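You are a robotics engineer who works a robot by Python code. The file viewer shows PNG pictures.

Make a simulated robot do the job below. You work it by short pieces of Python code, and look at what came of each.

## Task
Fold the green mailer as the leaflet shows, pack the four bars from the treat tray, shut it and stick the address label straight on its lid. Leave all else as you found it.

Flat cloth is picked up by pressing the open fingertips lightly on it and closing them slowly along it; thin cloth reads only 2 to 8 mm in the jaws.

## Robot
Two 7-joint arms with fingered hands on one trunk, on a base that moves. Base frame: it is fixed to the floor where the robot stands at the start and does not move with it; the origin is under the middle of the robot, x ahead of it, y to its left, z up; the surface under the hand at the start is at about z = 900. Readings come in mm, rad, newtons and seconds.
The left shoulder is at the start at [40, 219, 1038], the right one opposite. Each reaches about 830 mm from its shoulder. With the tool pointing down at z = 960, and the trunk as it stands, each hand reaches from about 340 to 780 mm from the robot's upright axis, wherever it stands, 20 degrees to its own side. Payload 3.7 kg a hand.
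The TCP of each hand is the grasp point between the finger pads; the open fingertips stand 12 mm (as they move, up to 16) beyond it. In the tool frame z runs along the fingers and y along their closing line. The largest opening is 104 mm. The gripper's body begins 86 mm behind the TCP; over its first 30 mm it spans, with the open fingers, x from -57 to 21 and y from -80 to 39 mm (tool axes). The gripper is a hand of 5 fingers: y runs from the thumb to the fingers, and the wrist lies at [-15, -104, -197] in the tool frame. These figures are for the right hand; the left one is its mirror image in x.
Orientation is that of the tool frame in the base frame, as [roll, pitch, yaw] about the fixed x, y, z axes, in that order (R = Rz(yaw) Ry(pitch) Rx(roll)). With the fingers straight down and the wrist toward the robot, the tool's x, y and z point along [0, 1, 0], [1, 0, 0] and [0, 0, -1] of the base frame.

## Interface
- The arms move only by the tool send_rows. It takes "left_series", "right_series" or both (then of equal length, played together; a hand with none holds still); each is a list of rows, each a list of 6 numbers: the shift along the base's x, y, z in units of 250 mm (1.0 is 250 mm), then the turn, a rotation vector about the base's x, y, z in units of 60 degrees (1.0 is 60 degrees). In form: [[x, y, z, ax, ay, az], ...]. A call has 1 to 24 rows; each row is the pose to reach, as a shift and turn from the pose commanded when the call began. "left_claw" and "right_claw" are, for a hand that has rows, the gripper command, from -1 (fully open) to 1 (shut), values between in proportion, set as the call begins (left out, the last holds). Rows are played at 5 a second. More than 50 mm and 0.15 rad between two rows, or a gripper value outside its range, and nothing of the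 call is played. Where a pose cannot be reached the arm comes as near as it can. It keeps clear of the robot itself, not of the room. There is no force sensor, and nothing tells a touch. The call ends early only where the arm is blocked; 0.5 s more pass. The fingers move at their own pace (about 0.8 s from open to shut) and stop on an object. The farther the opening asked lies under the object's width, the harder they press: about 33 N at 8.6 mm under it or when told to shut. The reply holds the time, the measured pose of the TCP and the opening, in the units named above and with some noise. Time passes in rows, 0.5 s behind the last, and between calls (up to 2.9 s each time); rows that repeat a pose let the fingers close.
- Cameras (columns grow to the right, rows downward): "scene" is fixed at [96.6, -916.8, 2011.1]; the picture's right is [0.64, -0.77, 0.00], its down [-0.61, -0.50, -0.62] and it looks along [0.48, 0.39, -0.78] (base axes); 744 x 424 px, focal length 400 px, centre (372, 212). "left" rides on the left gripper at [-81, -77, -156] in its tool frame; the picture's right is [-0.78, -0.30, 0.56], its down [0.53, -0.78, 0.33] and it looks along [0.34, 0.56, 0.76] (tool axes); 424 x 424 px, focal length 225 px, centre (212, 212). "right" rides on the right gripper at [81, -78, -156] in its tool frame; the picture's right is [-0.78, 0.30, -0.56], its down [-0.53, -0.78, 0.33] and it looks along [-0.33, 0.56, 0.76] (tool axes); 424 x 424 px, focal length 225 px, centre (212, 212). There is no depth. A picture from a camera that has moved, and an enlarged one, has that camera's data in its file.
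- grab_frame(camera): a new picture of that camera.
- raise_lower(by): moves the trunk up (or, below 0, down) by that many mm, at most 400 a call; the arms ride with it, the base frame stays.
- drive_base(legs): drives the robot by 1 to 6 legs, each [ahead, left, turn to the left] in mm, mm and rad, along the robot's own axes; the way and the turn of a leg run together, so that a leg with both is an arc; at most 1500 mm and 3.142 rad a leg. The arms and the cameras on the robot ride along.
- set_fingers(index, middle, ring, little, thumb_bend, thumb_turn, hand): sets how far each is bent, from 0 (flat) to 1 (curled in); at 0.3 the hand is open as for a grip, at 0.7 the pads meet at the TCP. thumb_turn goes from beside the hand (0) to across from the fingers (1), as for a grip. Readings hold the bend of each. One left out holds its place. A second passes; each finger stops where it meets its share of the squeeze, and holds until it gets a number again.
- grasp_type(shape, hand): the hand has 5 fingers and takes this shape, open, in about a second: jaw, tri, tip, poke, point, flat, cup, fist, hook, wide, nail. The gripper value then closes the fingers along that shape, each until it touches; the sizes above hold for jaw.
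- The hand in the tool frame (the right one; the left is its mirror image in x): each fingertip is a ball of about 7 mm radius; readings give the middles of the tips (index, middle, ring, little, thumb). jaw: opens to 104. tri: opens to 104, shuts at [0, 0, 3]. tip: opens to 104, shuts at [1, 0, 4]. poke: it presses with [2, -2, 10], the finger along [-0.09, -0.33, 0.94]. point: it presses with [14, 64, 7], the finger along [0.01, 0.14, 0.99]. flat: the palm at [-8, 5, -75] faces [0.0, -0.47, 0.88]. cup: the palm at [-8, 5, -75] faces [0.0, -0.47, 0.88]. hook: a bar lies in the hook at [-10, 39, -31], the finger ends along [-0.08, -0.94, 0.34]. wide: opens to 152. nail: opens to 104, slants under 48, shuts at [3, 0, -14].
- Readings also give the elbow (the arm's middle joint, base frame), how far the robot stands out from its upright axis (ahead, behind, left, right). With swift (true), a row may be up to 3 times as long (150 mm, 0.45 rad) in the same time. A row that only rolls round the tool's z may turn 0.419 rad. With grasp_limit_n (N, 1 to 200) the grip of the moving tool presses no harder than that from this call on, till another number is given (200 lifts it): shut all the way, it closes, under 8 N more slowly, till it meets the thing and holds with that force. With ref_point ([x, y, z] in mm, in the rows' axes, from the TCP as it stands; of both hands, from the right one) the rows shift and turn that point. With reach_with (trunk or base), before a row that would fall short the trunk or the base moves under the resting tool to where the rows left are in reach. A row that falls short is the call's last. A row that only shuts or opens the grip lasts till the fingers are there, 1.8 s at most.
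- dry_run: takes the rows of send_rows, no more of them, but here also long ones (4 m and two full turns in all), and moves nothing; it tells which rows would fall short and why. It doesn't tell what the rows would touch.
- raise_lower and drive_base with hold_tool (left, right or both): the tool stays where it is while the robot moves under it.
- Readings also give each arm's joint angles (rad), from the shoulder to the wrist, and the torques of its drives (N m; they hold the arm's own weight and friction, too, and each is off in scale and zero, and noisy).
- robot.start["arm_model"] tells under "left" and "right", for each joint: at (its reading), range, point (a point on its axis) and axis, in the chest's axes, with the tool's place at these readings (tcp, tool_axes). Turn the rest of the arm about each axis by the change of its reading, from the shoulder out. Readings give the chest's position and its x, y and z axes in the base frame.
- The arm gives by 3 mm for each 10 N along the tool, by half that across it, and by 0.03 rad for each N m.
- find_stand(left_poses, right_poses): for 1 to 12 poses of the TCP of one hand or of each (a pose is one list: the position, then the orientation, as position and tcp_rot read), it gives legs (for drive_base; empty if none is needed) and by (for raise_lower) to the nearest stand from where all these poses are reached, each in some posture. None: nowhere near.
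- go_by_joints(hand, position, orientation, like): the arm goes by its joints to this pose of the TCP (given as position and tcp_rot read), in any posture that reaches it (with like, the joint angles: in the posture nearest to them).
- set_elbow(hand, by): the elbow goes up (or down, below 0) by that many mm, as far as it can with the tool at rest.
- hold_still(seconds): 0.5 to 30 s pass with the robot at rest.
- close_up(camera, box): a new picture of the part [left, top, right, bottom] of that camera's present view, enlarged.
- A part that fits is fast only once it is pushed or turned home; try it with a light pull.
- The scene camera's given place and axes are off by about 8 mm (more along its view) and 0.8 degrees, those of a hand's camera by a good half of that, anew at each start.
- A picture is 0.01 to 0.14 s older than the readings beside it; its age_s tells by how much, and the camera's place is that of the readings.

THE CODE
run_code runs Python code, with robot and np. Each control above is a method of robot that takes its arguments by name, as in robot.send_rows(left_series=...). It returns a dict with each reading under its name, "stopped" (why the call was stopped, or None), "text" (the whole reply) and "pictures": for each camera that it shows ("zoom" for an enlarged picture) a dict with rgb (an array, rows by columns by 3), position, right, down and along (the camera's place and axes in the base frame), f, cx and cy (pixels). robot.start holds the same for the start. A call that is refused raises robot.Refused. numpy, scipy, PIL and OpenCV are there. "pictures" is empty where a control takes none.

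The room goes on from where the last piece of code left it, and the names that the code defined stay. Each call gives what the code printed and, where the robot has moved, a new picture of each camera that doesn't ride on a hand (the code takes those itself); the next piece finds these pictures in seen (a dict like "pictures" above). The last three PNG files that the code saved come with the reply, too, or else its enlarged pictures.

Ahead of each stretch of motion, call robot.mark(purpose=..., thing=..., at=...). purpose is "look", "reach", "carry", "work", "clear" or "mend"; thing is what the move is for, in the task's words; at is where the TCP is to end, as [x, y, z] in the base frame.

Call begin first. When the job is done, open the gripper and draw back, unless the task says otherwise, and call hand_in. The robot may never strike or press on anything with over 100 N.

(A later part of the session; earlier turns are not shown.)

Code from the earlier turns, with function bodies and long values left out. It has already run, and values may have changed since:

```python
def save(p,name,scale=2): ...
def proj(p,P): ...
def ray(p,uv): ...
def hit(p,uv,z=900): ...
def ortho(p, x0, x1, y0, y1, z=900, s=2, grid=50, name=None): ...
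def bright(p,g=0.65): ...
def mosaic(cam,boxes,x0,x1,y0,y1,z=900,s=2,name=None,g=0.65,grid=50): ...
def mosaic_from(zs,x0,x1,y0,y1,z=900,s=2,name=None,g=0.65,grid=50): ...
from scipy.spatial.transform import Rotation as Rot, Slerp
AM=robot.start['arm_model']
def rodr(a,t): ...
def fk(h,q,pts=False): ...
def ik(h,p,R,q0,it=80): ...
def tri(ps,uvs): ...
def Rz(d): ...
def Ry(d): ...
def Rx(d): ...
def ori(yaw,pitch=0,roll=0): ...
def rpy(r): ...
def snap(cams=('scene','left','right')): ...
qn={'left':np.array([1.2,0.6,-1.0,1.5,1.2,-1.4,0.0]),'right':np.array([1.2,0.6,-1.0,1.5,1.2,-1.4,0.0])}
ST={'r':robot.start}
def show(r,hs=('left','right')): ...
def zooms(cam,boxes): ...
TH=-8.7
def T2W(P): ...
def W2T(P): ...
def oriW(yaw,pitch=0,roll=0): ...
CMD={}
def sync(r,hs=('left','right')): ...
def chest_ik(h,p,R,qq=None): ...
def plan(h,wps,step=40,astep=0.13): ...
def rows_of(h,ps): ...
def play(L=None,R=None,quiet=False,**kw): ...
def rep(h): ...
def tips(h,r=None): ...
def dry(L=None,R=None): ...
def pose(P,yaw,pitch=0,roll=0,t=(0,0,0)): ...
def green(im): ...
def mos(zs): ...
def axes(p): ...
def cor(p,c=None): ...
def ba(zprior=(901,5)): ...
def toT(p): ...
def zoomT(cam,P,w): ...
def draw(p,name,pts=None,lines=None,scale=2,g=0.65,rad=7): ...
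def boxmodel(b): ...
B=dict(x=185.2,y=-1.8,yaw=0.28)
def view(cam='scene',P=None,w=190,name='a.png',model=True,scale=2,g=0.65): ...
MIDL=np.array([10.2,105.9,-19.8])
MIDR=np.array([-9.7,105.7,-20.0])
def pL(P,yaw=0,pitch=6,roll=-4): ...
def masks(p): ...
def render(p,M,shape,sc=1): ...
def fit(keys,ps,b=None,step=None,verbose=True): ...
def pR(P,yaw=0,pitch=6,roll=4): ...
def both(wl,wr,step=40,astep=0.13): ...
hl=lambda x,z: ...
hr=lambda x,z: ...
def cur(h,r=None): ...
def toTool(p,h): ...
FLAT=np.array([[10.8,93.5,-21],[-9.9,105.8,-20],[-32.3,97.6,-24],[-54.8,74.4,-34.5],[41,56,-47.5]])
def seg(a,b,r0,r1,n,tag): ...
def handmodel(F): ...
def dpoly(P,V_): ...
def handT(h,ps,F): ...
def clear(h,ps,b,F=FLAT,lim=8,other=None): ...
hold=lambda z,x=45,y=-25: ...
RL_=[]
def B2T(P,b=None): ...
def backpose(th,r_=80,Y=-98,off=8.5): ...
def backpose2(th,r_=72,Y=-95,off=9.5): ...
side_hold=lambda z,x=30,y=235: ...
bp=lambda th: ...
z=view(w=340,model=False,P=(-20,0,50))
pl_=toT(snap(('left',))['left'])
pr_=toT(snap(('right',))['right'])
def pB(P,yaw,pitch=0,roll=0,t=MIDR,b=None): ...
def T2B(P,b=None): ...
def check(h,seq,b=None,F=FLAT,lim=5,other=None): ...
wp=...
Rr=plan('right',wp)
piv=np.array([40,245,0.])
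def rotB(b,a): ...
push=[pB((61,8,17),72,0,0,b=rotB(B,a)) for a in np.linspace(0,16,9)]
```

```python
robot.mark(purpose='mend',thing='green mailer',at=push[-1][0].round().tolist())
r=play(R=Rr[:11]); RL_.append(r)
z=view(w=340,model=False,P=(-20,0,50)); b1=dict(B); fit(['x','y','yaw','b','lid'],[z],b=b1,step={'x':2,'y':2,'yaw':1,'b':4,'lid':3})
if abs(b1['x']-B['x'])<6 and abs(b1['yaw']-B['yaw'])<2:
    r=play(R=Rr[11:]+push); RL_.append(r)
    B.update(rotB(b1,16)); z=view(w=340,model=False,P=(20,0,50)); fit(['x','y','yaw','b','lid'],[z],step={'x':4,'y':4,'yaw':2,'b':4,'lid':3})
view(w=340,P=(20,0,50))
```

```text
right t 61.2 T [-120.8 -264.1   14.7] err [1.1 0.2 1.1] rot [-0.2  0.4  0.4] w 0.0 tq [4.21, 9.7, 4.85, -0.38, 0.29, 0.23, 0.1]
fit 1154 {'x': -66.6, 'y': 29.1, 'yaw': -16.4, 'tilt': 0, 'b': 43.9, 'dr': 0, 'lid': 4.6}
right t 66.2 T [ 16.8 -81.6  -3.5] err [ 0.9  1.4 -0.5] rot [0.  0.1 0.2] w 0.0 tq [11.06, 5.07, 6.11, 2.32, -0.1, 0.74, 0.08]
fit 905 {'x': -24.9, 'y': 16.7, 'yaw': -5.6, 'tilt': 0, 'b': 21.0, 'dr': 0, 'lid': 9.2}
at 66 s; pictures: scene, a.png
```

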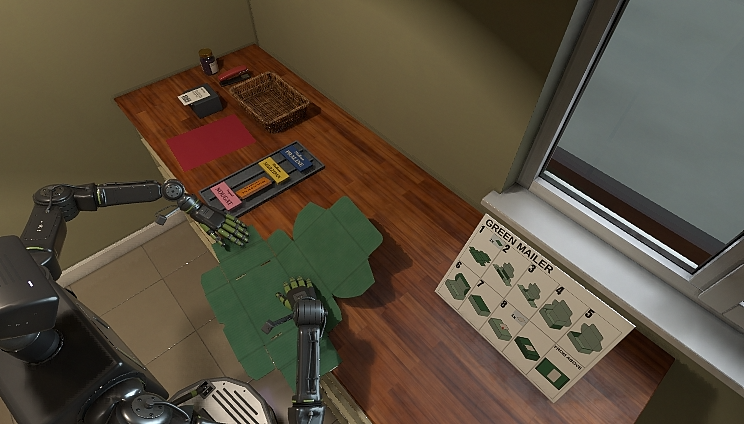

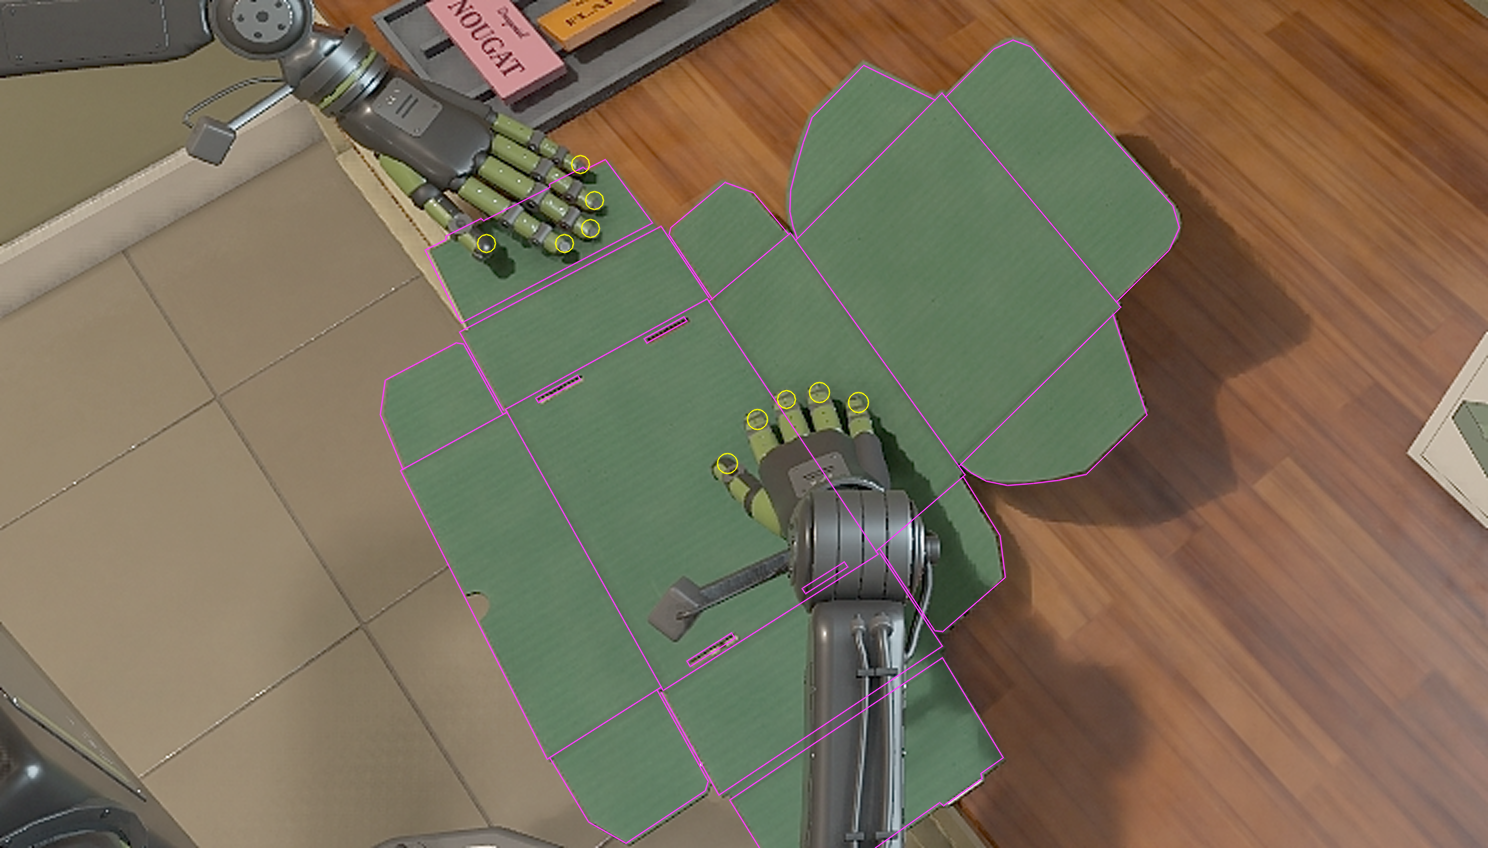

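```python
Bt=dict(B,x=40,y=0,yaw=0,b=44,lid=2); B.update(b=44,lid=2)
def eR(x,z,b=None,y=-214): return pB((x,y,z),90,-10,0,MIDR,b)
def eL(x,z,b=None,y=214): return pB((x,y,z),-90,-10,0,MIDL,b)
def lerpB(a,b,t): return {k:a.get(k,0)*(1-t)+b.get(k,0)*t for k in set(a)|set(b)}
cl=CMD['left']
m=both([(cl[0]+[0,0,2],cl[1]),(cl[0]+[0,0,25],cl[1]),eL(-130,30,y=222),eL(-142,5,y=220),eL(-142,-40),eL(-133,-40)],
       [pB((45,-30,40),78,0,0),pB((0,-110,45),84,-3,0),eR(-130,30,y=-222),eR(-142,5,y=-220),eR(-142,-40),eR(-133,-40)])
check('left',m['L'],lim=3); print(); check('right',m['R'],lim=3)
for x in (-131,-129,-127): print(clear('right',eR(x,-40),B),clear('left',eL(x,-40),B),clear('right',eR(x,-40,Bt),Bt,lim=20))
dry(**m)
```

```text
0 [-32. 320. -24.] {'il': ('middle', -6.4), 'table': ('middle', -3.8)}  
1 [-32. 320. -23.] {'il': ('middle', -5.4), 'table': ('middle', -2.8)}  
2 [-32. 320. -15.] {'il': ('middle', 2.3)}  

{'ir': ('little', 5.0)} {'il': ('little', 5.5)} {'ir': ('little', 5.0), 'table': ('little', 19.9)}
{'ir': ('little', 3.0)} {'il': ('little', 3.5)} {'ir': ('little', 3.0), 'table': ('little', 17.9)}
{'ir': ('little', 1.0)} {'il': ('little', 1.5)} {'ir': ('little', 1.0), 'table': ('little', 15.9)}
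every row is in reach
left fingertips at the last pose, as now bent (base frame): [[240.0, -91.0, 869.0], [261.0, -103.0, 861.0], [284.0, -101.0, 867.0], [310.0, -87.0, 882.0], [221.0, -48.0, 896.0]]
right fingertips at the last pose, as now bent (base frame): [[130.0, -521.0, 865.0], [155.0, -518.0, 858.0], [174.0, -529.0, 865.0], [190.0, -556.0, 879.0], [95.0, -547.0, 894.0]]
at 66 s; pictures: scene
```

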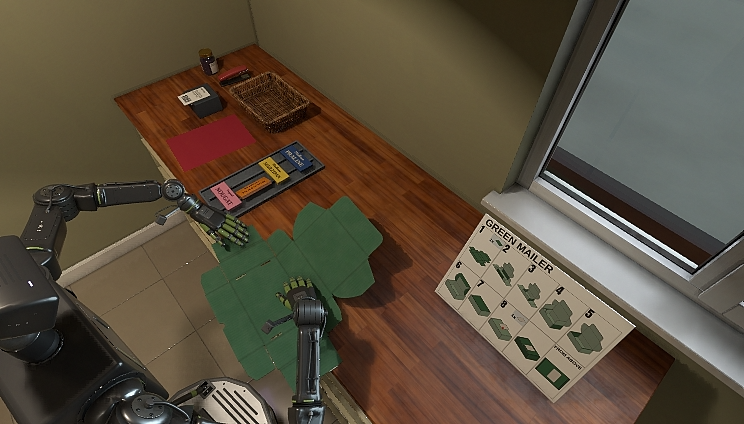

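```python
Bt['y']=14
robot.mark(purpose='mend',thing='green mailer',at=eR(-126,-40,Bt)[0].round().tolist())
r=play(**m); RL_.append(r)
z=view(w=340,model=False,P=(20,0,50)); b1=dict(B); fit(['x','y','yaw','b','lid'],[z],b=b1,step={'x':2,'y':2,'yaw':1,'b':4,'lid':3})
if abs(b1['x']-B['x'])<5 and abs(b1['yaw']-B['yaw'])<2:
    ts=np.linspace(0,1,8)
    r=play(L=[eL(-126,-40,lerpB(B,Bt,t)) for t in ts],R=[eR(-126,-40,lerpB(B,Bt,t)) for t in ts]); RL_.append(r)
    B.update(b1); B.update(x=40,y=14,yaw=0); z=view(w=340,model=False,P=(60,0,50)); fit(['x','y','yaw','b','lid'],[z],step={'x':4,'y':4,'yaw':2,'b':4,'lid':3})
view(w=340,P=(60,0,50))
```

```text
left t 69.7 T [-135.1  352.3  -40.2] err [0.9 1.4 0.9] rot [-0.4  0.4 -0.1] w 0.0 tq [9.42, 2.61, 6.1, 1.41, 0.65, 0.16, 0.13]
right t 69.7 T [-198.9 -287.8  -42.6] err [-0.6  1.6 -1.3] rot [-0.3  0.3  0. ] w 0.0 tq [4.17, 9.25, 4.12, 0.94, 0.26, 0.26, 0.02]
fit 1738 {'x': -24.1, 'y': 17.7, 'yaw': -5.7, 'tilt': 0, 'b': 23.6, 'dr': 0, 'lid': 5.7}
left t 71.8 T [-94.9 336.1 -40.2] err [1.3 0.4 0.9] rot [-0.4  0.1 -0.1] w 0.0 tq [11.88, 2.63, 6.14, 1.21, 0.59, 0.23, 0.2]
right t 71.8 T [ -93.3 -308.2  -42.1] err [ 2.4 -0.6 -0.8] rot [-0.5  0.1 -0. ] w 0.0 tq [5.58, 10.8, 6.02, 1.01, 0.23, 0.39, 0.11]
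fit 1690 {'x': 35.8, 'y': 10.8, 'yaw': 0.3, 'tilt': 0, 'b': 24.7, 'dr': 0, 'lid': 8.8}
at 72 s; pictures: scene, a.png
```

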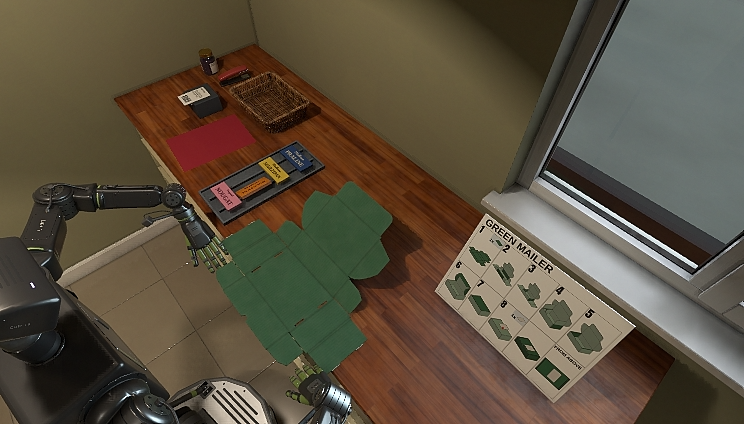

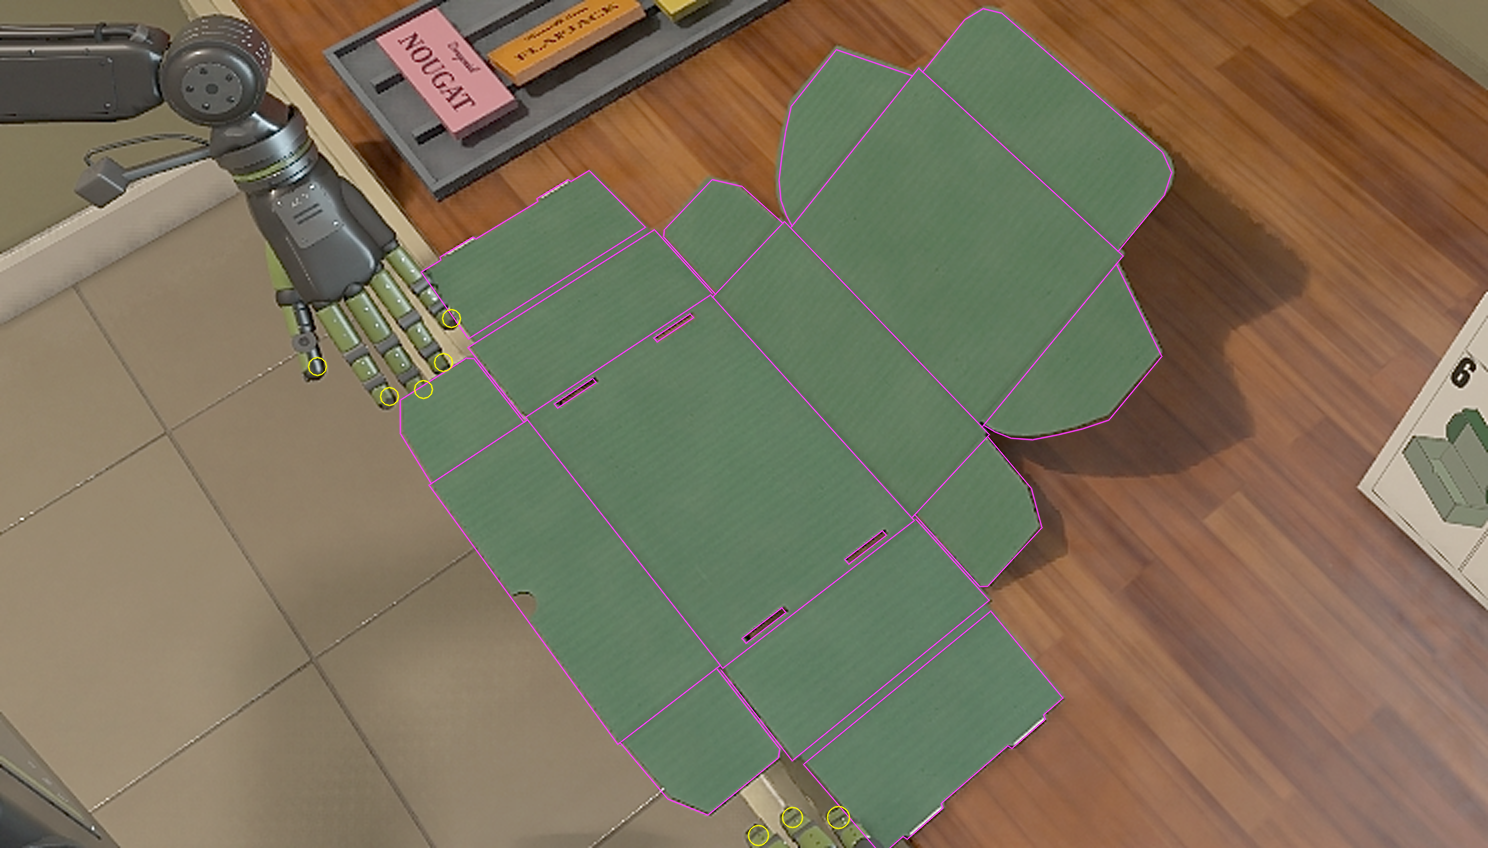

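```python
def mind(h,ps,b,names,F=FLAT):
    C,Rd,tg=handT(h,ps,F); M=boxmodel(b); best=(1e9,None)
    for k in names:
        d=dpoly(C,M[k])-Rd-1.0; i=d.argmin()
        if d[i]<best[0]: best=(d[i],k+':'+tg[i])
    return best
def touch(h,ps,dirT,b,names,F=FLAT,gap=0,back=45):
    "slide pose along dirT (T frame) from 'back' mm behind until it touches"
    d=Rz(TH)@np.array(dirT,float); d/=np.linalg.norm(d); s=-back
    for _ in range(40):
        m,w=mind(h,(ps[0]+d*s,ps[1]),b,names,F)
        if m-gap<0.15 or s>back: break
        s+=m-gap
    return (ps[0]+d*s,ps[1]),w,round(s,1)
def frontpose(th,Y=-35):
    a=np.radians(th); u=np.array([-np.cos(a),0,np.sin(a)]); n=np.array([np.sin(a),0,np.cos(a)])
    r_=np.interp(th,[0,60,120,170],[60,62,66,64]); yaw=np.interp(th,[0,90,170],[48,42,42]); pit=np.interp(th,[0,60,120,170],[18,12,2,-8])
    ps=pB(np.array([-79,Y,1.5])+u*r_-n*8.5,yaw,pit,np.interp(th,[0,90,170],[0,0,-4]))
    return touch('right',ps,n@Rz(B['yaw']).T,dict(B,f=th),['f','efr'])
holdF=lambda z:pB((54,-12,z),-88,4,-3,MIDL)
for th in (0,10,25,45,70,90,110,130,150,168):
    ps,w,s=frontpose(th); print(th,w,s,clear('right',ps,dict(B,f=th),other=(holdF(8),FLAT)),chest_ik('right',*ps)[1].round(),clear('left',holdF(9),dict(B,f=th)))
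print(chest_ik('left',*holdF(0)))
```

```text
0 f:little -25.0 {'f': ('little', 0.3), 'efr': ('little', 1.4)} 0.0 {'base': ('middle', -0.4), 'b': ('little', -0.1), 'table': ('middle', 2.2)}
10 f:little -19.6 {'f': ('little', 0.3), 'efr': ('little', 2.4)} 3.0 {'base': ('middle', -0.4), 'b': ('little', -0.1), 'table': ('middle', 2.2)}
25 f:little -13.6 {'f': ('little', 0.3), 'efr': ('little', 5.4)} 25.0 {'base': ('middle', -0.4), 'b': ('little', -0.1), 'table': ('middle', 2.2)}
45 f:little -9.7 {'f': ('little', 0.2)} 43.0 {'base': ('middle', -0.4), 'b': ('little', -0.1), 'table': ('middle', 2.2)}
70 f:ring -8.9 {'f': ('ring', 0.2)} 48.0 {'base': ('middle', -0.4), 'b': ('little', -0.1), 'table': ('middle', 2.2)}
90 f:ring -8.3 {'f': ('ring', 0.2)} 39.0 {'base': ('middle', -0.4), 'b': ('little', -0.1), 'table': ('middle', 2.2)}
110 f:ring -6.6 {'f': ('ring', 0.2)} 21.0 {'base': ('middle', -0.4), 'b': ('little', -0.1), 'table': ('middle', 2.2)}
130 f:ring -3.5 {'f': ('ring', 0.2)} 0.0 {'base': ('middle', -0.4), 'b': ('little', -0.1), 'table': ('middle', 2.2)}
150 f:middle 0.1 {'f': ('middle', 0.2)} 0.0 {'base': ('middle', -0.4), 'f': ('thumb', 6.3), 'b': ('little', -0.1), 'table': ('middle', 2.2)}
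168 f:middle 0.2 {'f': ('middle', 0.2)} 0.0 {'base': ('middle', -0.4), 'b': ('little', -0.1), 'table': ('middle', 2.2)}
(array([ 1.31,  0.24, -1.49,  0.89,  2.06, -1.17, -1.23]), np.float64(0.022049414329896856), np.float64(5.280932132296896e-05))
at 72 s; pictures: none, as the robot has not moved
```

```python
def frontpose(th,Y=35):
    a=np.radians(th); u=np.array([-np.cos(a),0,np.sin(a)]); n=np.array([np.sin(a),0,np.cos(a)])
    r_=np.interp(th,[0,60,120,170],[56,60,65,64]); yaw=-np.interp(th,[0,90,170],[30,32,35]); pit=np.interp(th,[0,60,120,170],[20,12,2,-8])
    ps=pB(np.array([-79,Y,1.5])+u*r_-n*8.5,yaw,pit,np.interp(th,[0,90,170],[4,0,4]),MIDL)
    return touch('left',ps,n@Rz(B['yaw']).T,dict(B,f=th),['f','efl'])
holdF=lambda z:pB((50,8,z),86,2,1,MIDR)
for th in (0,10,25,45,70,90,110,130,150,168):
    ps,w,s=frontpose(th); print(th,w,s,clear('left',ps,dict(B,f=th),other=(holdF(8),FLAT)),chest_ik('left',*ps)[1].round(),clear('right',holdF(9),dict(B,f=th)))
print(chest_ik('right',*holdF(0)))
f0=frontpose(0)[0]; dn=lambda ps,d:(ps[0]+Rz(TH)@np.array(d,float),ps[1])
m=both([eL(-150,-40),pB((-215,190,-35),-62,5,0,MIDL),dn(f0,(-55,10,-10)),dn(f0,(0,0,-6))],[eR(-142,-38),eR(-140,35,y=-218),holdF(30),holdF(12)])
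check('left',m['L']); print(); check('right',m['R']); dry(**m)
```

```text
0 f:ring -15.2 {'f': ('ring', 0.2)} 0.0 {'base': ('middle', -0.6), 'b': ('little', 4.3), 'table': ('middle', 2.0)}
10 f:ring -10.4 {'f': ('ring', 0.2)} 0.0 {'base': ('middle', -0.6), 'b': ('little', 4.3), 'table': ('middle', 2.0)}
25 f:ring -5.1 {'f': ('ring', 0.2)} 6.0 {'base': ('middle', -0.6), 'b': ('little', 4.3), 'table': ('middle', 2.0)}
45 f:ring -3.7 {'f': ('ring', 0.2)} 18.0 {'base': ('middle', -0.6), 'b': ('little', 4.3), 'table': ('middle', 2.0)}
70 f:ring -4.1 {'f': ('ring', 0.2)} 14.0 {'base': ('middle', -0.6), 'b': ('little', 4.3), 'table': ('middle', 2.0)}
90 f:ring -3.8 {'f': ('ring', 0.2)} 0.0 {'base': ('middle', -0.6), 'b': ('little', 4.3), 'table': ('middle', 2.0)}
110 f:ring -2.6 {'f': ('ring', 0.2)} 0.0 {'base': ('middle', -0.6), 'b': ('little', 4.3), 'table': ('middle', 2.0)}
130 f:ring -0.5 {'f': ('ring', 0.2)} 0.0 {'base': ('middle', -0.6), 'b': ('little', 4.3), 'table': ('middle', 2.0)}
150 f:middle 0.5 {'f': ('middle', 0.2)} 0.0 {'base': ('middle', -0.6), 'f': ('thumb', 0.6), 'b': ('little', 4.3), 'table': ('middle', 2.0)}
168 f:middle 0.4 {'f': ('middle', 0.2)} 0.0 {'base': ('middle', -0.6), 'b': ('little', 4.3), 'table': ('middle', 2.0)}
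(array([ 0.81,  0.68, -0.71,  1.46,  1.49, -1.35, -0.87]), np.float64(0.010001456658262145), np.float64(2.742933493812567e-05))

15 [ 69. -85. -12.] {'base': ('middle', 2.4)}  
every row is in reach
left fingertips at the last pose, as now bent (base frame): [[245.0, -316.0, 874.0], [266.0, -302.0, 867.0], [272.0, -280.0, 875.0], [266.0, -248.0, 880.0], [191.0, -312.0, 878.0]]
right fingertips at the last pose, as now bent (base frame): [[422.0, -362.0, 915.0], [446.0, -357.0, 910.0], [466.0, -370.0, 913.0], [481.0, -399.0, 922.0], [386.0, -395.0, 937.0]]
at 72 s; pictures: scene
```

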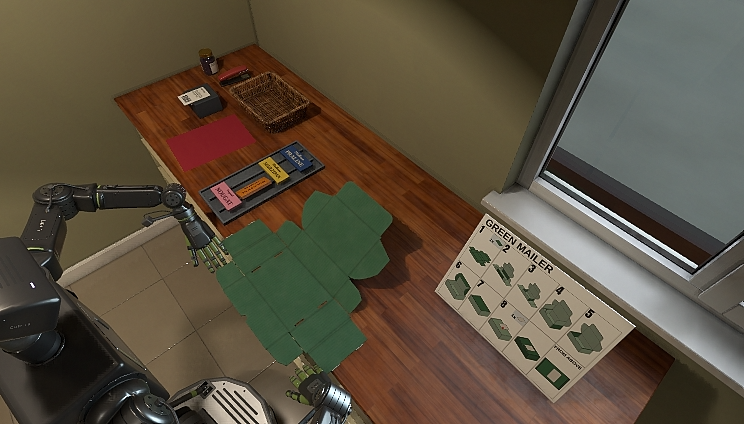

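```python
def frontpose(th,Y=15):
    a=np.radians(th); u=np.array([-np.cos(a),0,np.sin(a)]); n=np.array([np.sin(a),0,np.cos(a)])
    r_=np.interp(th,[0,60,120,170],[62,64,62,56]); yaw=-np.interp(th,[0,45,90,170],[30,42,40,30]); pit=np.interp(th,[0,60,120,170],[20,12,2,-8])
    ps=pB(np.array([-79,Y,1.5])+u*r_-n*8.5,yaw,pit,np.interp(th,[0,90,170],[4,0,4]),MIDL)
    return touch('left',ps,n@Rz(B['yaw']).T,dict(B,f=th),['f','efl'])
holdF=lambda z:pB((24,8,z),116,4,2,MIDR)
for th in (0,10,25,45,70,90,110,130,150,168):
    ps,w,s=frontpose(th); print(th,w,s,clear('left',ps,dict(B,f=th),other=(holdF(8),FLAT)),chest_ik('left',*ps)[1].round(),clear('right',holdF(9),dict(B,f=th)))
print(chest_ik('right',*holdF(0)))
f0=frontpose(0)[0]
m=both([eL(-150,-40),pB((-215,190,-35),-62,5,0,MIDL),dn(f0,(-55,10,-10)),dn(f0,(0,0,-8))],[eR(-142,-38),eR(-140,35,y=-218),holdF(30),holdF(12)])
check('left',m['L']); print(); check('right',m['R']); dry(**m)
```

```text
0 f:ring -12.1 {'f': ('ring', 0.2)} 0.0 {'base': ('middle', -0.6), 'table': ('middle', 2.0)}
10 f:ring -9.2 {'f': ('ring', 0.2)} 0.0 {'base': ('middle', -0.6), 'table': ('middle', 2.0)}
25 f:ring -6.4 {'f': ('ring', 0.2)} 2.0 {'base': ('middle', -0.6), 'table': ('middle', 2.0)}
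45 f:little -7.8 {'f': ('little', 0.2)} 6.0 {'base': ('middle', -0.6), 'table': ('middle', 2.0)}
70 f:ring -7.6 {'f': ('ring', 0.2)} 2.0 {'base': ('middle', -0.6), 'table': ('middle', 2.0)}
90 f:ring -7.0 {'f': ('ring', 0.2)} 0.0 {'base': ('middle', -0.6), 'table': ('middle', 2.0)}
110 f:ring -4.4 {'f': ('ring', 0.2)} 0.0 {'base': ('middle', -0.6), 'table': ('middle', 2.0)}
130 f:ring -0.9 {'f': ('ring', 0.2)} 0.0 {'base': ('middle', -0.6), 'table': ('middle', 2.0)}
150 f:middle 0.5 {'f': ('middle', 0.2)} 0.0 {'base': ('middle', -0.6), 'f': ('thumb', 6.1), 'table': ('middle', 2.0)}
168 f:middle 0.4 {'f': ('middle', 0.2)} 0.0 {'base': ('middle', -0.6), 'table': ('middle', 2.0)}
(array([ 1.06,  0.43, -0.79,  0.88,  1.59, -1.69, -1.54]), np.float64(0.18463485696641702), np.float64(0.00022630490171486064))
10 [-243.  153.  -77.] {} IK 2
11 [-243.  126.  -79.] {} IK 3

15 [ 97. -79. -15.] {'base': ('middle', 2.4)}  
left hand would fall short: row 12 (row 12: joint 4 at its end (1 is at the shoulder); short by 27.0 mm and 0.087 rad; another posture of the arm reaches the last pose; with reach_with the robot looks for a place from which the rows are in reach)
left fingertips at the last pose, as now bent (base frame): [[237.0, -335.0, 876.0], [258.0, -321.0, 868.0], [264.0, -299.0, 876.0], [257.0, -267.0, 881.0], [182.0, -331.0, 879.0]]
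right fingertips at the last pose, as now bent (base frame): [[402.0, -369.0, 915.0], [420.0, -353.0, 910.0], [444.0, -354.0, 912.0], [472.0, -371.0, 920.0], [388.0, -416.0, 937.0]]
at 72 s; pictures: scene
```

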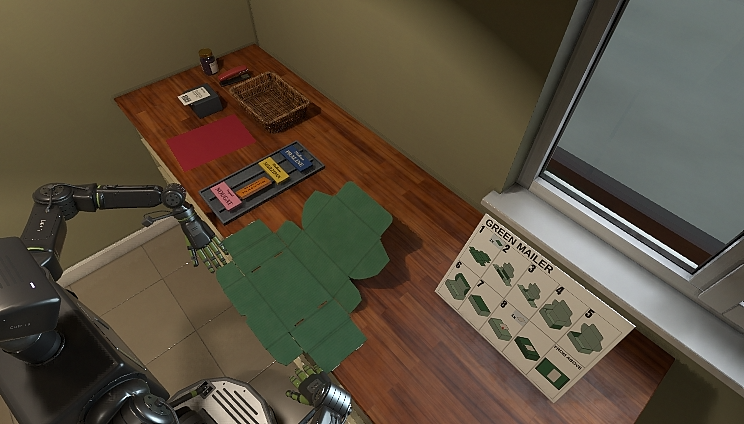

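```python
m=both([eL(-145,-48),pB((-165,190,-68),-58,14,2,MIDL),dn(f0,(-12,10,-28)),dn(f0,(0,0,-8))],[eR(-142,-38),eR(-140,35,y=-218),holdF(30),holdF(12)])
check('left',m['L'],lim=8); dry(**m)
FP={t:frontpose(t)[0] for t in list(range(0,170,10))+[168]}
dry(L=[m['L'][-1]]+list(FP.values()))
```

```text
15 [-190.   63.  -83.] {'f': ('ring', 7.6)}  
every row is in reach
left fingertips at the last pose, as now bent (base frame): [[237.0, -335.0, 876.0], [258.0, -321.0, 868.0], [264.0, -299.0, 876.0], [257.0, -267.0, 881.0], [182.0, -331.0, 879.0]]
right fingertips at the last pose, as now bent (base frame): [[402.0, -369.0, 915.0], [420.0, -353.0, 910.0], [444.0, -354.0, 912.0], [472.0, -371.0, 920.0], [388.0, -416.0, 937.0]]
left hand would fall short: row 5, 6, 7, 8, 9, 10 (row 5: joint 4 at its end (1 is at the shoulder); short by 9.0 mm and 0.035 rad; another posture of the arm reaches the last pose; with reach_with the robot looks for a place from which the rows are in reach)
left fingertips at the last pose, as now bent (base frame): [[352.0, -353.0, 928.0], [370.0, -337.0, 918.0], [380.0, -317.0, 929.0], [377.0, -288.0, 945.0], [303.0, -353.0, 952.0]]
at 72 s; pictures: scene
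```

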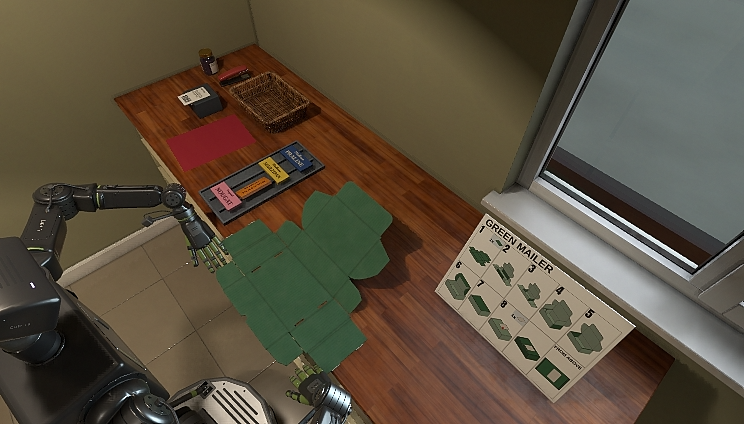

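```python
def frontpose(th,Y=10):
    a=np.radians(th); u=np.array([-np.cos(a),0,np.sin(a)]); n=np.array([np.sin(a),0,np.cos(a)])
    r_=np.interp(th,[0,60,120,170],[62,64,60,56]); yaw=-np.interp(th,[0,40,95,170],[30,48,48,30]); pit=np.interp(th,[0,80,120,170],[20,22,10,-8])
    ps=pB(np.array([-79,Y,1.5])+u*r_-n*8.5,yaw,pit,np.interp(th,[0,90,170],[4,0,4]),MIDL)
    return touch('left',ps,n@Rz(B['yaw']).T,dict(B,f=th),['f','efl'])
FP={t:frontpose(t)[0] for t in list(range(0,170,10))+[168]}
for t,ps in FP.items(): print(t,clear('left',ps,dict(B,f=t),other=(holdF(8),FLAT)),end=' ')
txt=robot.dry_run(left_series=rows_of('left',[m['L'][-1]]+list(FP.values())))['text']; print(txt)
if txt.startswith('every'):
    robot.mark(purpose='reach',thing='front wall of the green mailer',at=m['L'][-1][0].round().tolist())
    m['R']+=[holdF(4),holdF(-5)]
    r=play(**m); RL_.append(r); print(tips('right'))
    robot.mark(purpose='work',thing='front wall of the green mailer',at=FP[168][0].round().tolist())
    r=play(L=[FP[t] for t in range(0,131,10)]); RL_.append(r); rep('right')
    B['f']=130; z=view(w=300,model=False); fit(['x','y','yaw','f'],[z],step={'x':2,'y':2,'yaw':1,'f':4}); view(w=300)
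```

```text
0 {'f': ('ring', 0.2)} 10 {'f': ('ring', 0.3)} 20 {'f': ('ring', 0.2)} 30 {'f': ('little', 0.2)} 40 {'f': ('little', 0.2)} 50 {'f': ('little', 0.2)} 60 {'f': ('little', 0.2)} 70 {'f': ('little', 0.2)} 80 {'f': ('ring', 0.2)} 90 {'f': ('ring', 0.2)} 100 {'f': ('ring', 0.2)} 110 {'f': ('ring', 0.2)} 120 {'f': ('ring', 0.2)} 130 {'f': ('ring', 0.2)} 140 {'f': ('ring', 0.2)} 150 {'f': ('middle', 0.2)} 160 {'f': ('middle', 0.2)} 168 {'f': ('middle', 0.2)} every row is in reach
left fingertips at the last pose, as now bent (base frame): [[351.0, -358.0, 928.0], [369.0, -342.0, 918.0], [379.0, -322.0, 929.0], [377.0, -293.0, 945.0], [302.0, -357.0, 952.0]]
left t 76.5 T [-188.1   63.7  -80.8] err [1.9 0.4 1.8] rot [-0.2 -0.1  0. ] w 0.0 tq [8.86, 1.58, 3.71, 4.59, -0.98, -0.22, 0.22]
right t 76.5 T [ 97.2 -78.  -27.1] err [0.7 1.  4.9] rot [ 1.5  0.5 -0.1] w 0.0 tq [11.39, -0.12, 0.92, 1.68, -0.78, 0.2, 0.06]
[[ 45.85   1.44   8.66]
 [ 60.16  23.16   7.86]
 [ 83.32  23.3    7.55]
 [115.56   7.9   11.17]
 [ 39.23 -48.25  27.45]]
left t 79.4 T [-123.3   83.5   16.7] err [-23.9   5.1  -5.5] rot [-9.1 -6.6 -8.6] w 0.0 tq [12.13, 0.73, 4.14, -0.17, -0.43, 1.03, 0.25]
right t 79.4 T [ 99.2 -75.3 -23.3] err [2.7 3.7 8.7] rot [ 2.4  0.6 -0.2] w 0.0 tq [10.22, 3.2, -0.83, 1.58, -2.01, -0.49, -0.05]
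fit 1960 {'x': 38.0, 'y': 13.8, 'yaw': -0.4, 'tilt': 0, 'b': 24.7, 'dr': 0, 'lid': 8.8, 'f': 131.8}
at 79 s; pictures: scene, a.png
```

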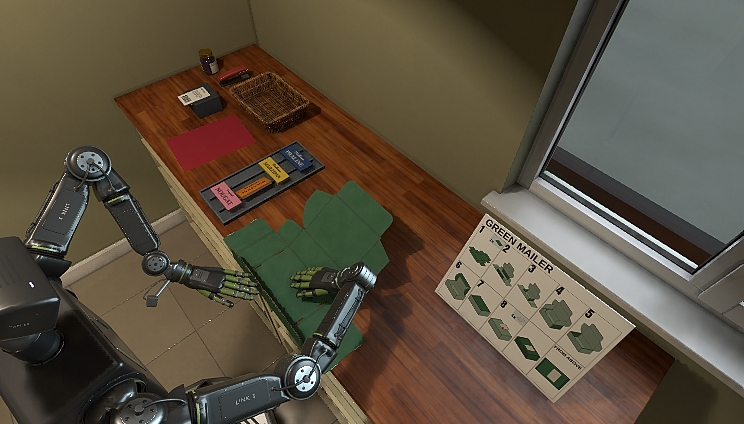

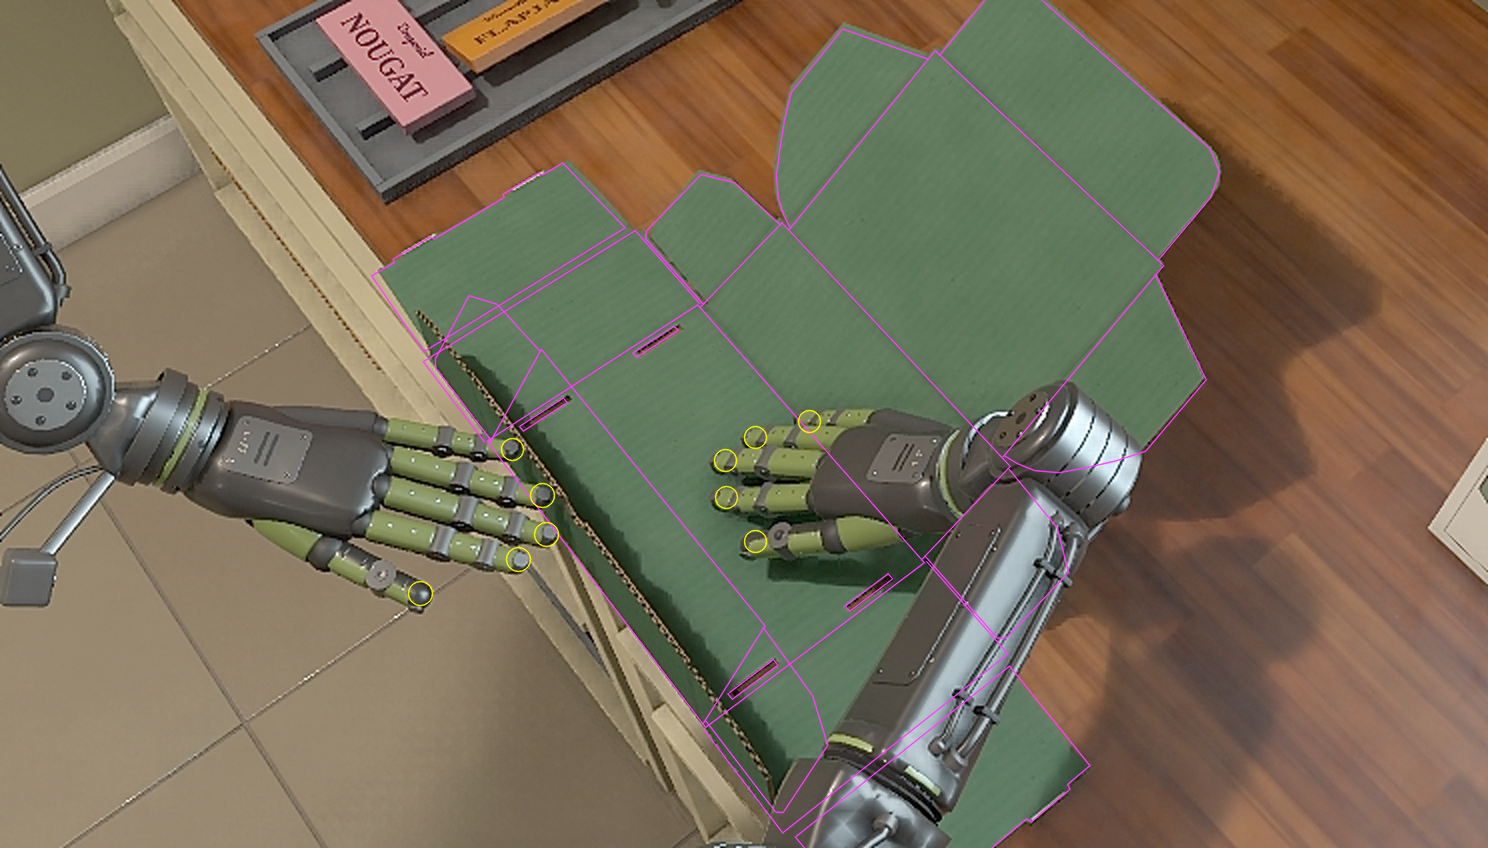

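```python
print(ST['r']['text']); print(ST['r'].keys())
P,Rm=np.array(ST['r']['left_position']),rpy(ST['r']['left_tcp_rot'])
for t in (70,80,90,100,110): print(t,(FP[t][0]-P).round(1),np.degrees(Rot.from_matrix(FP[t][1]@Rm.T).magnitude()).round(1))
```

```text
time_s: 79.4
left_position: [247.7, -262.8, 916.7]
left_tcp_rot: [2.838, 0.002, 0.59]
left_grip_width: 0.0
left_shape: flat
left_bend: [0.0, 0.01, 0.0, 0.0, 0.7, 0.0]
left_fingertips: [[-11.4, 98.1, -26.4], [10.7, 102.3, -14.3], [31.8, 97.3, -22.3], [56.1, 76.2, -35.7], [-41.0, 57.0, -46.8]]
left_joint angles: [1.991, 0.494, -2.55, 2.384, 2.864, 0.651, -1.052]
left_joint torques: [12.13, 0.73, 4.14, -0.17, -0.43, 1.03, 0.25]
left_elbow: [202.9, 78.3, 1286.2]
left hand out of reach, approached as far as the arm can: row 12 (row 12: joint 3, 5 at its end (1 is at the shoulder); short by 9.0 mm and 0.087 rad)
right_position: [443.7, -453.4, 876.7]
right_tcp_rot: [3.029, -0.025, -2.834]
right_grip_width: 0.0
right_shape: flat
right_bend: [0.0, 0.0, 0.0, 0.06, 0.7, 0.0]
right_fingertips: [[11.9, 93.3, -22.2], [-10.9, 106.5, -20.4], [-31.8, 96.8, -23.6], [-53.5, 70.6, -30.2], [40.3, 57.4, -48.0]]
right_joint angles: [1.061, 0.431, -0.791, 0.857, 1.634, -1.686, -1.564]
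right_joint torques: [10.22, 3.2, -0.83, 1.58, -2.01, -0.49, -0.05]
right_elbow: [211.3, -620.6, 1053.9]
left joints allow a turn about the tool's z of: [5.236, 0.0]
trunk travel left (down, up): [-424.0, 47.0]
robot x, y, heading: [-97.9, -285.0, 0.013]
stands out: [644.0, 328.0, 435.0, 412.0]
chest position: [-97.0, -285.5, 1185.7]
chest axes: [[0.9999, 0.0153, -0.0012], [-0.0153, 0.9999, -0.0002], [0.0012, 0.0003, 1.0]]
dict_keys(['stopped', 'text', 'time_s', 'left_position', 'left_tcp_rot', 'left_grip_width', 'left_shape', 'left_bend', 'left_fingertips', 'left_joint angles', 'left_joint torques', 'left_elbow', 'left hand out of reach, approached as far as the arm can', 'right_position', 'right_tcp_rot', 'right_grip_width', 'right_shape', 'right_bend', 'right_fingertips', 'right_joint angles', 'right_joint torques', 'right_elbow', "left joints allow a turn about the tool's z of", 'trunk travel left (down, up)', 'robot x, y, heading', 'stands out', 'chest position', 'chest axes', 'pictures'])
70 [-26.9   1.4 -19.5] 4.5
80 [-17.4  -0.3 -14.7] 4.6
90 [-8.8  0.5 -6.4] 1.6
100 [ 0.1 -0.2 -0.1] 1.9
110 [ 8.2 -2.7  3.8] 5.8
at 79 s; pictures: none, as the robot has not moved
```

```python
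def play(L=None,R=None,quiet=False,**kw):
    seq={h:list(s) for h,s in (('left',L),('right',R)) if s}
    n=max(len(s) for s in seq.values())
    for h in seq: seq[h]+= [seq[h][-1]]*(n-len(seq[h]))
    nch=int(np.ceil(n/24)); sz=int(np.ceil(n/nch)); ST['ok']=True
    for i in range(0,n,sz):
        a={h+'_series':rows_of(h,s[i:i+sz]) for h,s in seq.items()}
        r=robot.send_rows(**a,**(kw if i==0 else {k:v for k,v in kw.items() if 'claw' not in k})); ST['r']=r; RL_.append(r)
        odd=[k for k in r if 'reach' in k or 'short' in k or 'block' in k]
        if r['stopped'] or odd:
            ST['ok']=False; print('!!! STOPPED',r['stopped'],[(k,r[k]) for k in odd]); sync(r,list(seq)); break
        for h,s in seq.items(): CMD[h]=s[i:i+sz][-1]
    if not quiet:
        for h in seq: rep(h); print('   q',r[h+'_joint angles'])
    return r
def dry(L=None,R=None):
    a={}
    n=max(len(s) for s in (L,R) if s)
    for h,s in (('left',L),('right',R)):
        if s:
            s=list(s)+[s[-1]]*(n-len(s))
            idx=np.unique(np.linspace(0,n-1,min(24,n)).round().astype(int))
            a[h+'_series']=rows_of(h,[s[i] for i in idx])
    t=robot.dry_run(**a)['text']; print('\n'.join(l for l in t.split('\n') if 'fingertips at' not in l)); return t.startswith('every')
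sync(ST['r'],['left'])
Lp=plan('left',[FP[80],FP[60],pB((-160,20,22),-52,22,0,MIDL),pB((-180,50,10),-56,22,0,MIDL)],step=20)
if dry(L=Lp):
    robot.mark(purpose='mend',thing='front wall of the green mailer',at=Lp[-1][0].round().tolist())
    r=play(L=Lp)
    B['f']=45; z=view(w=300,model=False); fit(['x','y','yaw','f'],[z],step={'x':2,'y':2,'yaw':1,'f':6}); view(w=300)
    draw(toT(snap(('left',))['left']),'l.png',lines=list(boxmodel(B).values()))
    draw(toT(snap(('right',))['right']),'r.png',lines=list(boxmodel(B).values()))
```

```text
every row is in reach
left t 82.4 T [-197.7  135.9  -48.9] err [ 2.6  0.8 -0.9] rot [ 0.2 -0.1  0.5] w 0.0 tq [8.0, 0.34, 3.64, 3.77, -0.36, 0.37, 0.16]
   q [1.583, 0.967, -2.536, 2.372, 2.354, 0.442, -1.286]
fit 1370 {'x': 37.9, 'y': 14.3, 'yaw': -0.6, 'tilt': 0, 'b': 24.7, 'dr': 0, 'lid': 8.8, 'f': 44.1}
at 82 s; pictures: scene, a.png, l.png, r.png
```

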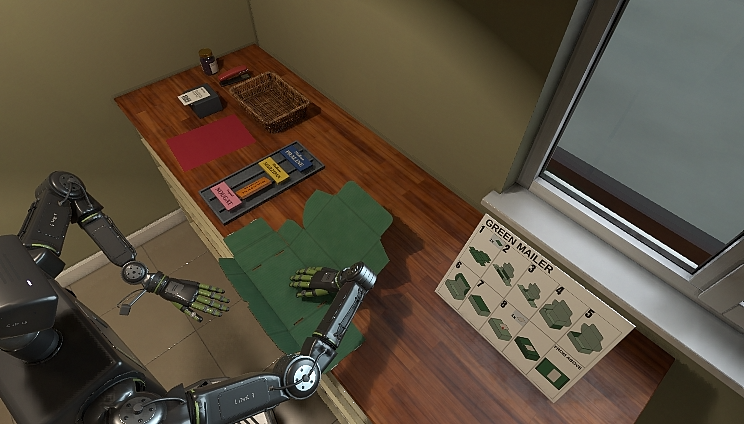

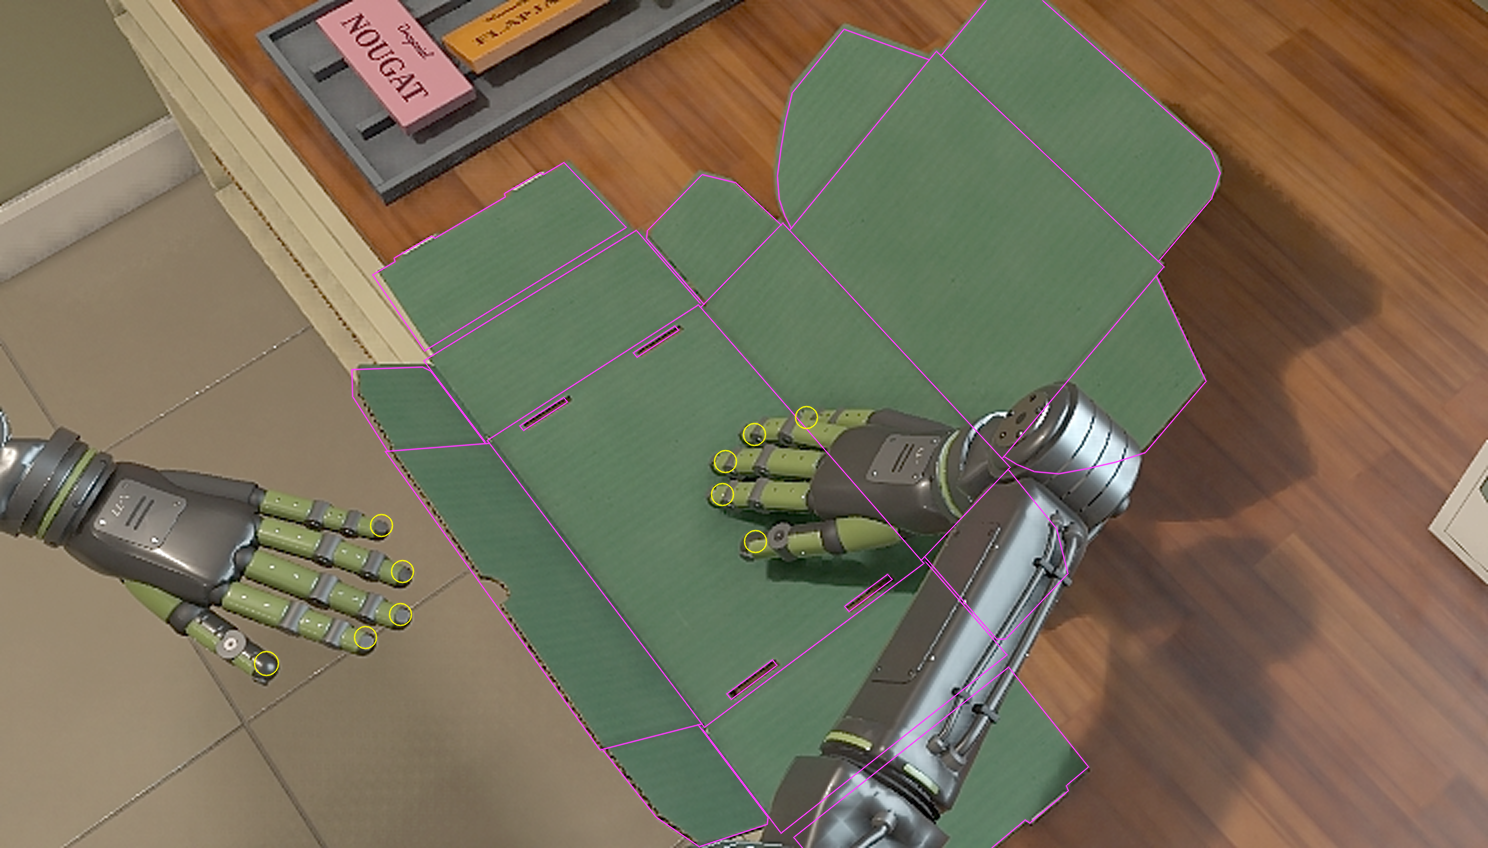

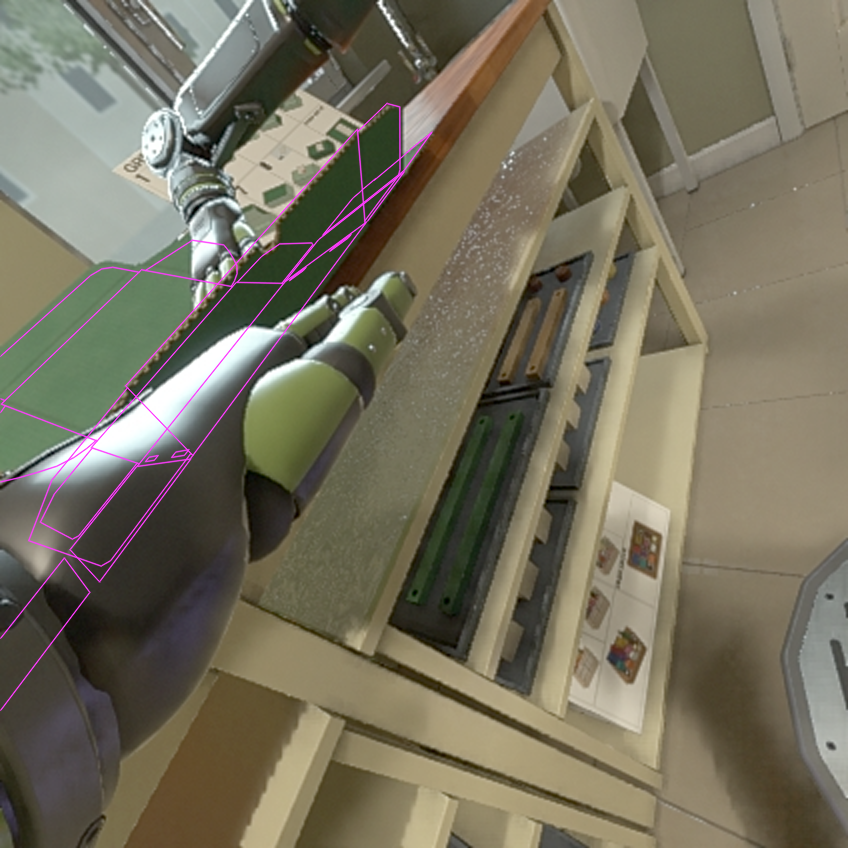

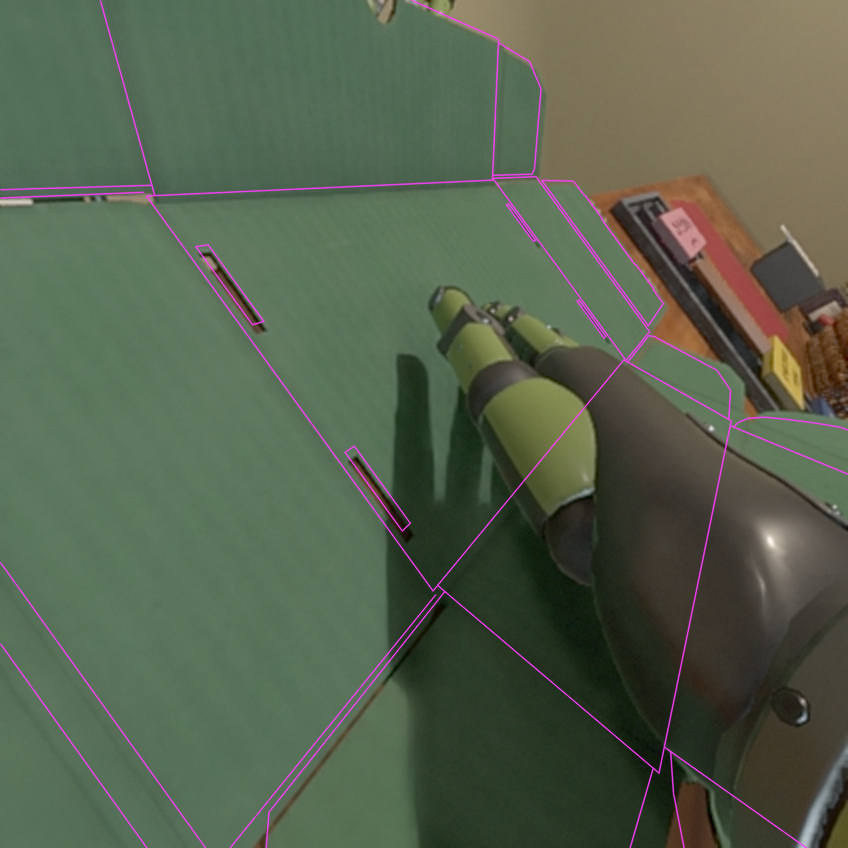

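```python
def chestT():
    r=ST['r']; return np.array(r['chest axes']).T,np.array(r['chest position'])
def selfmotion(h,sign,n=60,q=None):
    q=np.array(q if q is not None else ST['r'][h+'_joint angles']); T0,R0_=fk(h,q); out=[]; lo,hi=np.array(AM[h]['range']).T; prev=None
    for i in range(n):
        T,RR,P,A=fk(h,q,True); J=np.vstack([np.cross(A,T-P).T/300,A.T]); v=np.linalg.svd(J)[2][-1]
        if prev is None:
            dz=fk(h,q+v*1e-3,True)[2][3][2]-P[3][2]; v=v*np.sign(dz)*sign
        elif v@prev<0: v=-v
        prev=v; qn_=q+v*0.12
        if (qn_<lo).any() or (qn_>hi).any(): break
        q,e,er=ik(h,T0,R0_,qn_); out.append((q.copy(),P[3].copy()))
    return out
for q,e in selfmotion('left',-1)[::4]: print(q,e.round())
print(chest_ik('left',*CMD['left'],qq=qn['left']))
```

```text
[ 1.54  1.   -2.48  2.37  2.41  0.41 -1.36] [228. 473. -13.]
[ 1.37  1.09 -2.27  2.37  2.64  0.33 -1.65] [199. 490. -38.]
(array([ 0.26,  1.13, -1.01,  2.37,  0.79, -0.41, -0.04]), np.float64(0.030970823480052482), np.float64(0.00013228350640215658))
at 82 s; pictures: none, as the robot has not moved
```

```python
def simj(h,qa,qb,b=None,F=FLAT,other=None):
    C,c=chestT()
    for t in np.linspace(0,1,11):
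        T,RR=fk(h,np.array(qa)*(1-t)+np.array(qb)*t); ps=(C@T+c,C@RR)
        Cc,Rd,tg=handT(h,ps,F)
        print(round(t,1),W2T(ps[0]).round(),'maxX',(Cc[:,0]+Rd).max().round(),'minZ',(Cc[:,2]-Rd).min().round(),clear(h,ps,b or B,F=F,lim=20,other=other))
robot.mark(purpose='mend',thing='front wall of the green mailer',at=pB((-185,40,30),-50,20,0,MIDL)[0].round().tolist())
r=robot.drive_base(legs=[[-45,0,0]],hold_tool='right'); show(r); rep('right'); sync(r,['left'])
tgt=pB((-190,50,30),-50,18,0,MIDL)
q,e,er=chest_ik('left',*tgt,qq=[0.7,1.0,-1.0,2.2,1.0,-0.8,0.1]); print(q,e)
simj('left',r['left_joint angles'],q)
```

```text
t 84.3 stopped: None
  left [143.7, -200.9, 850.9] [2.76, -0.003, 0.446] w 0.0 q [1.581, 0.967, -2.536, 2.372, 2.353, 0.443, -1.286]
  right [443.2, -452.9, 876.7] [3.029, -0.025, -2.832] w 0.0 q [1.255, 0.227, -0.826, 0.304, 1.571, -1.703, -1.845]
right t 84.3 T [ 98.7 -74.8 -23.3] err [2.1 4.1 8.7] rot [ 2.4  0.6 -0.1] w 0.0 tq [11.31, 0.81, -1.6, 0.89, -2.09, -0.01, -0.1]
[ 0.39  1.11 -1.02  2.44  0.66 -0.62  0.25] 0.006948212428115885
0.0 [-238.  129.  -48.] maxX -154.0 minZ -1.0 {}
0.1 [-253.   89.  -26.] maxX -170.0 minZ 28.0 {}
0.2 [-269.   62.   -6.] maxX -186.0 minZ 39.0 {}
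0.3 [-282.   45.    9.] maxX -200.0 minZ 45.0 {}
0.4 [-291.   37.   17.] maxX -210.0 minZ 49.0 {}
0.5 [-294.   36.   18.] maxX -214.0 minZ 54.0 {}
0.6 [-291.   41.   14.] maxX -210.0 minZ 56.0 {}
0.7 [-280.   53.    6.] maxX -199.0 minZ 56.0 {}
0.8 [-264.   72.   -4.] maxX -181.0 minZ 46.0 {}
0.9 [-243.   98.  -14.] maxX -157.0 minZ 33.0 {}
1.0 [-219.  133.  -22.] maxX -132.0 minZ 20.0 {}
at 84 s; pictures: scene
```

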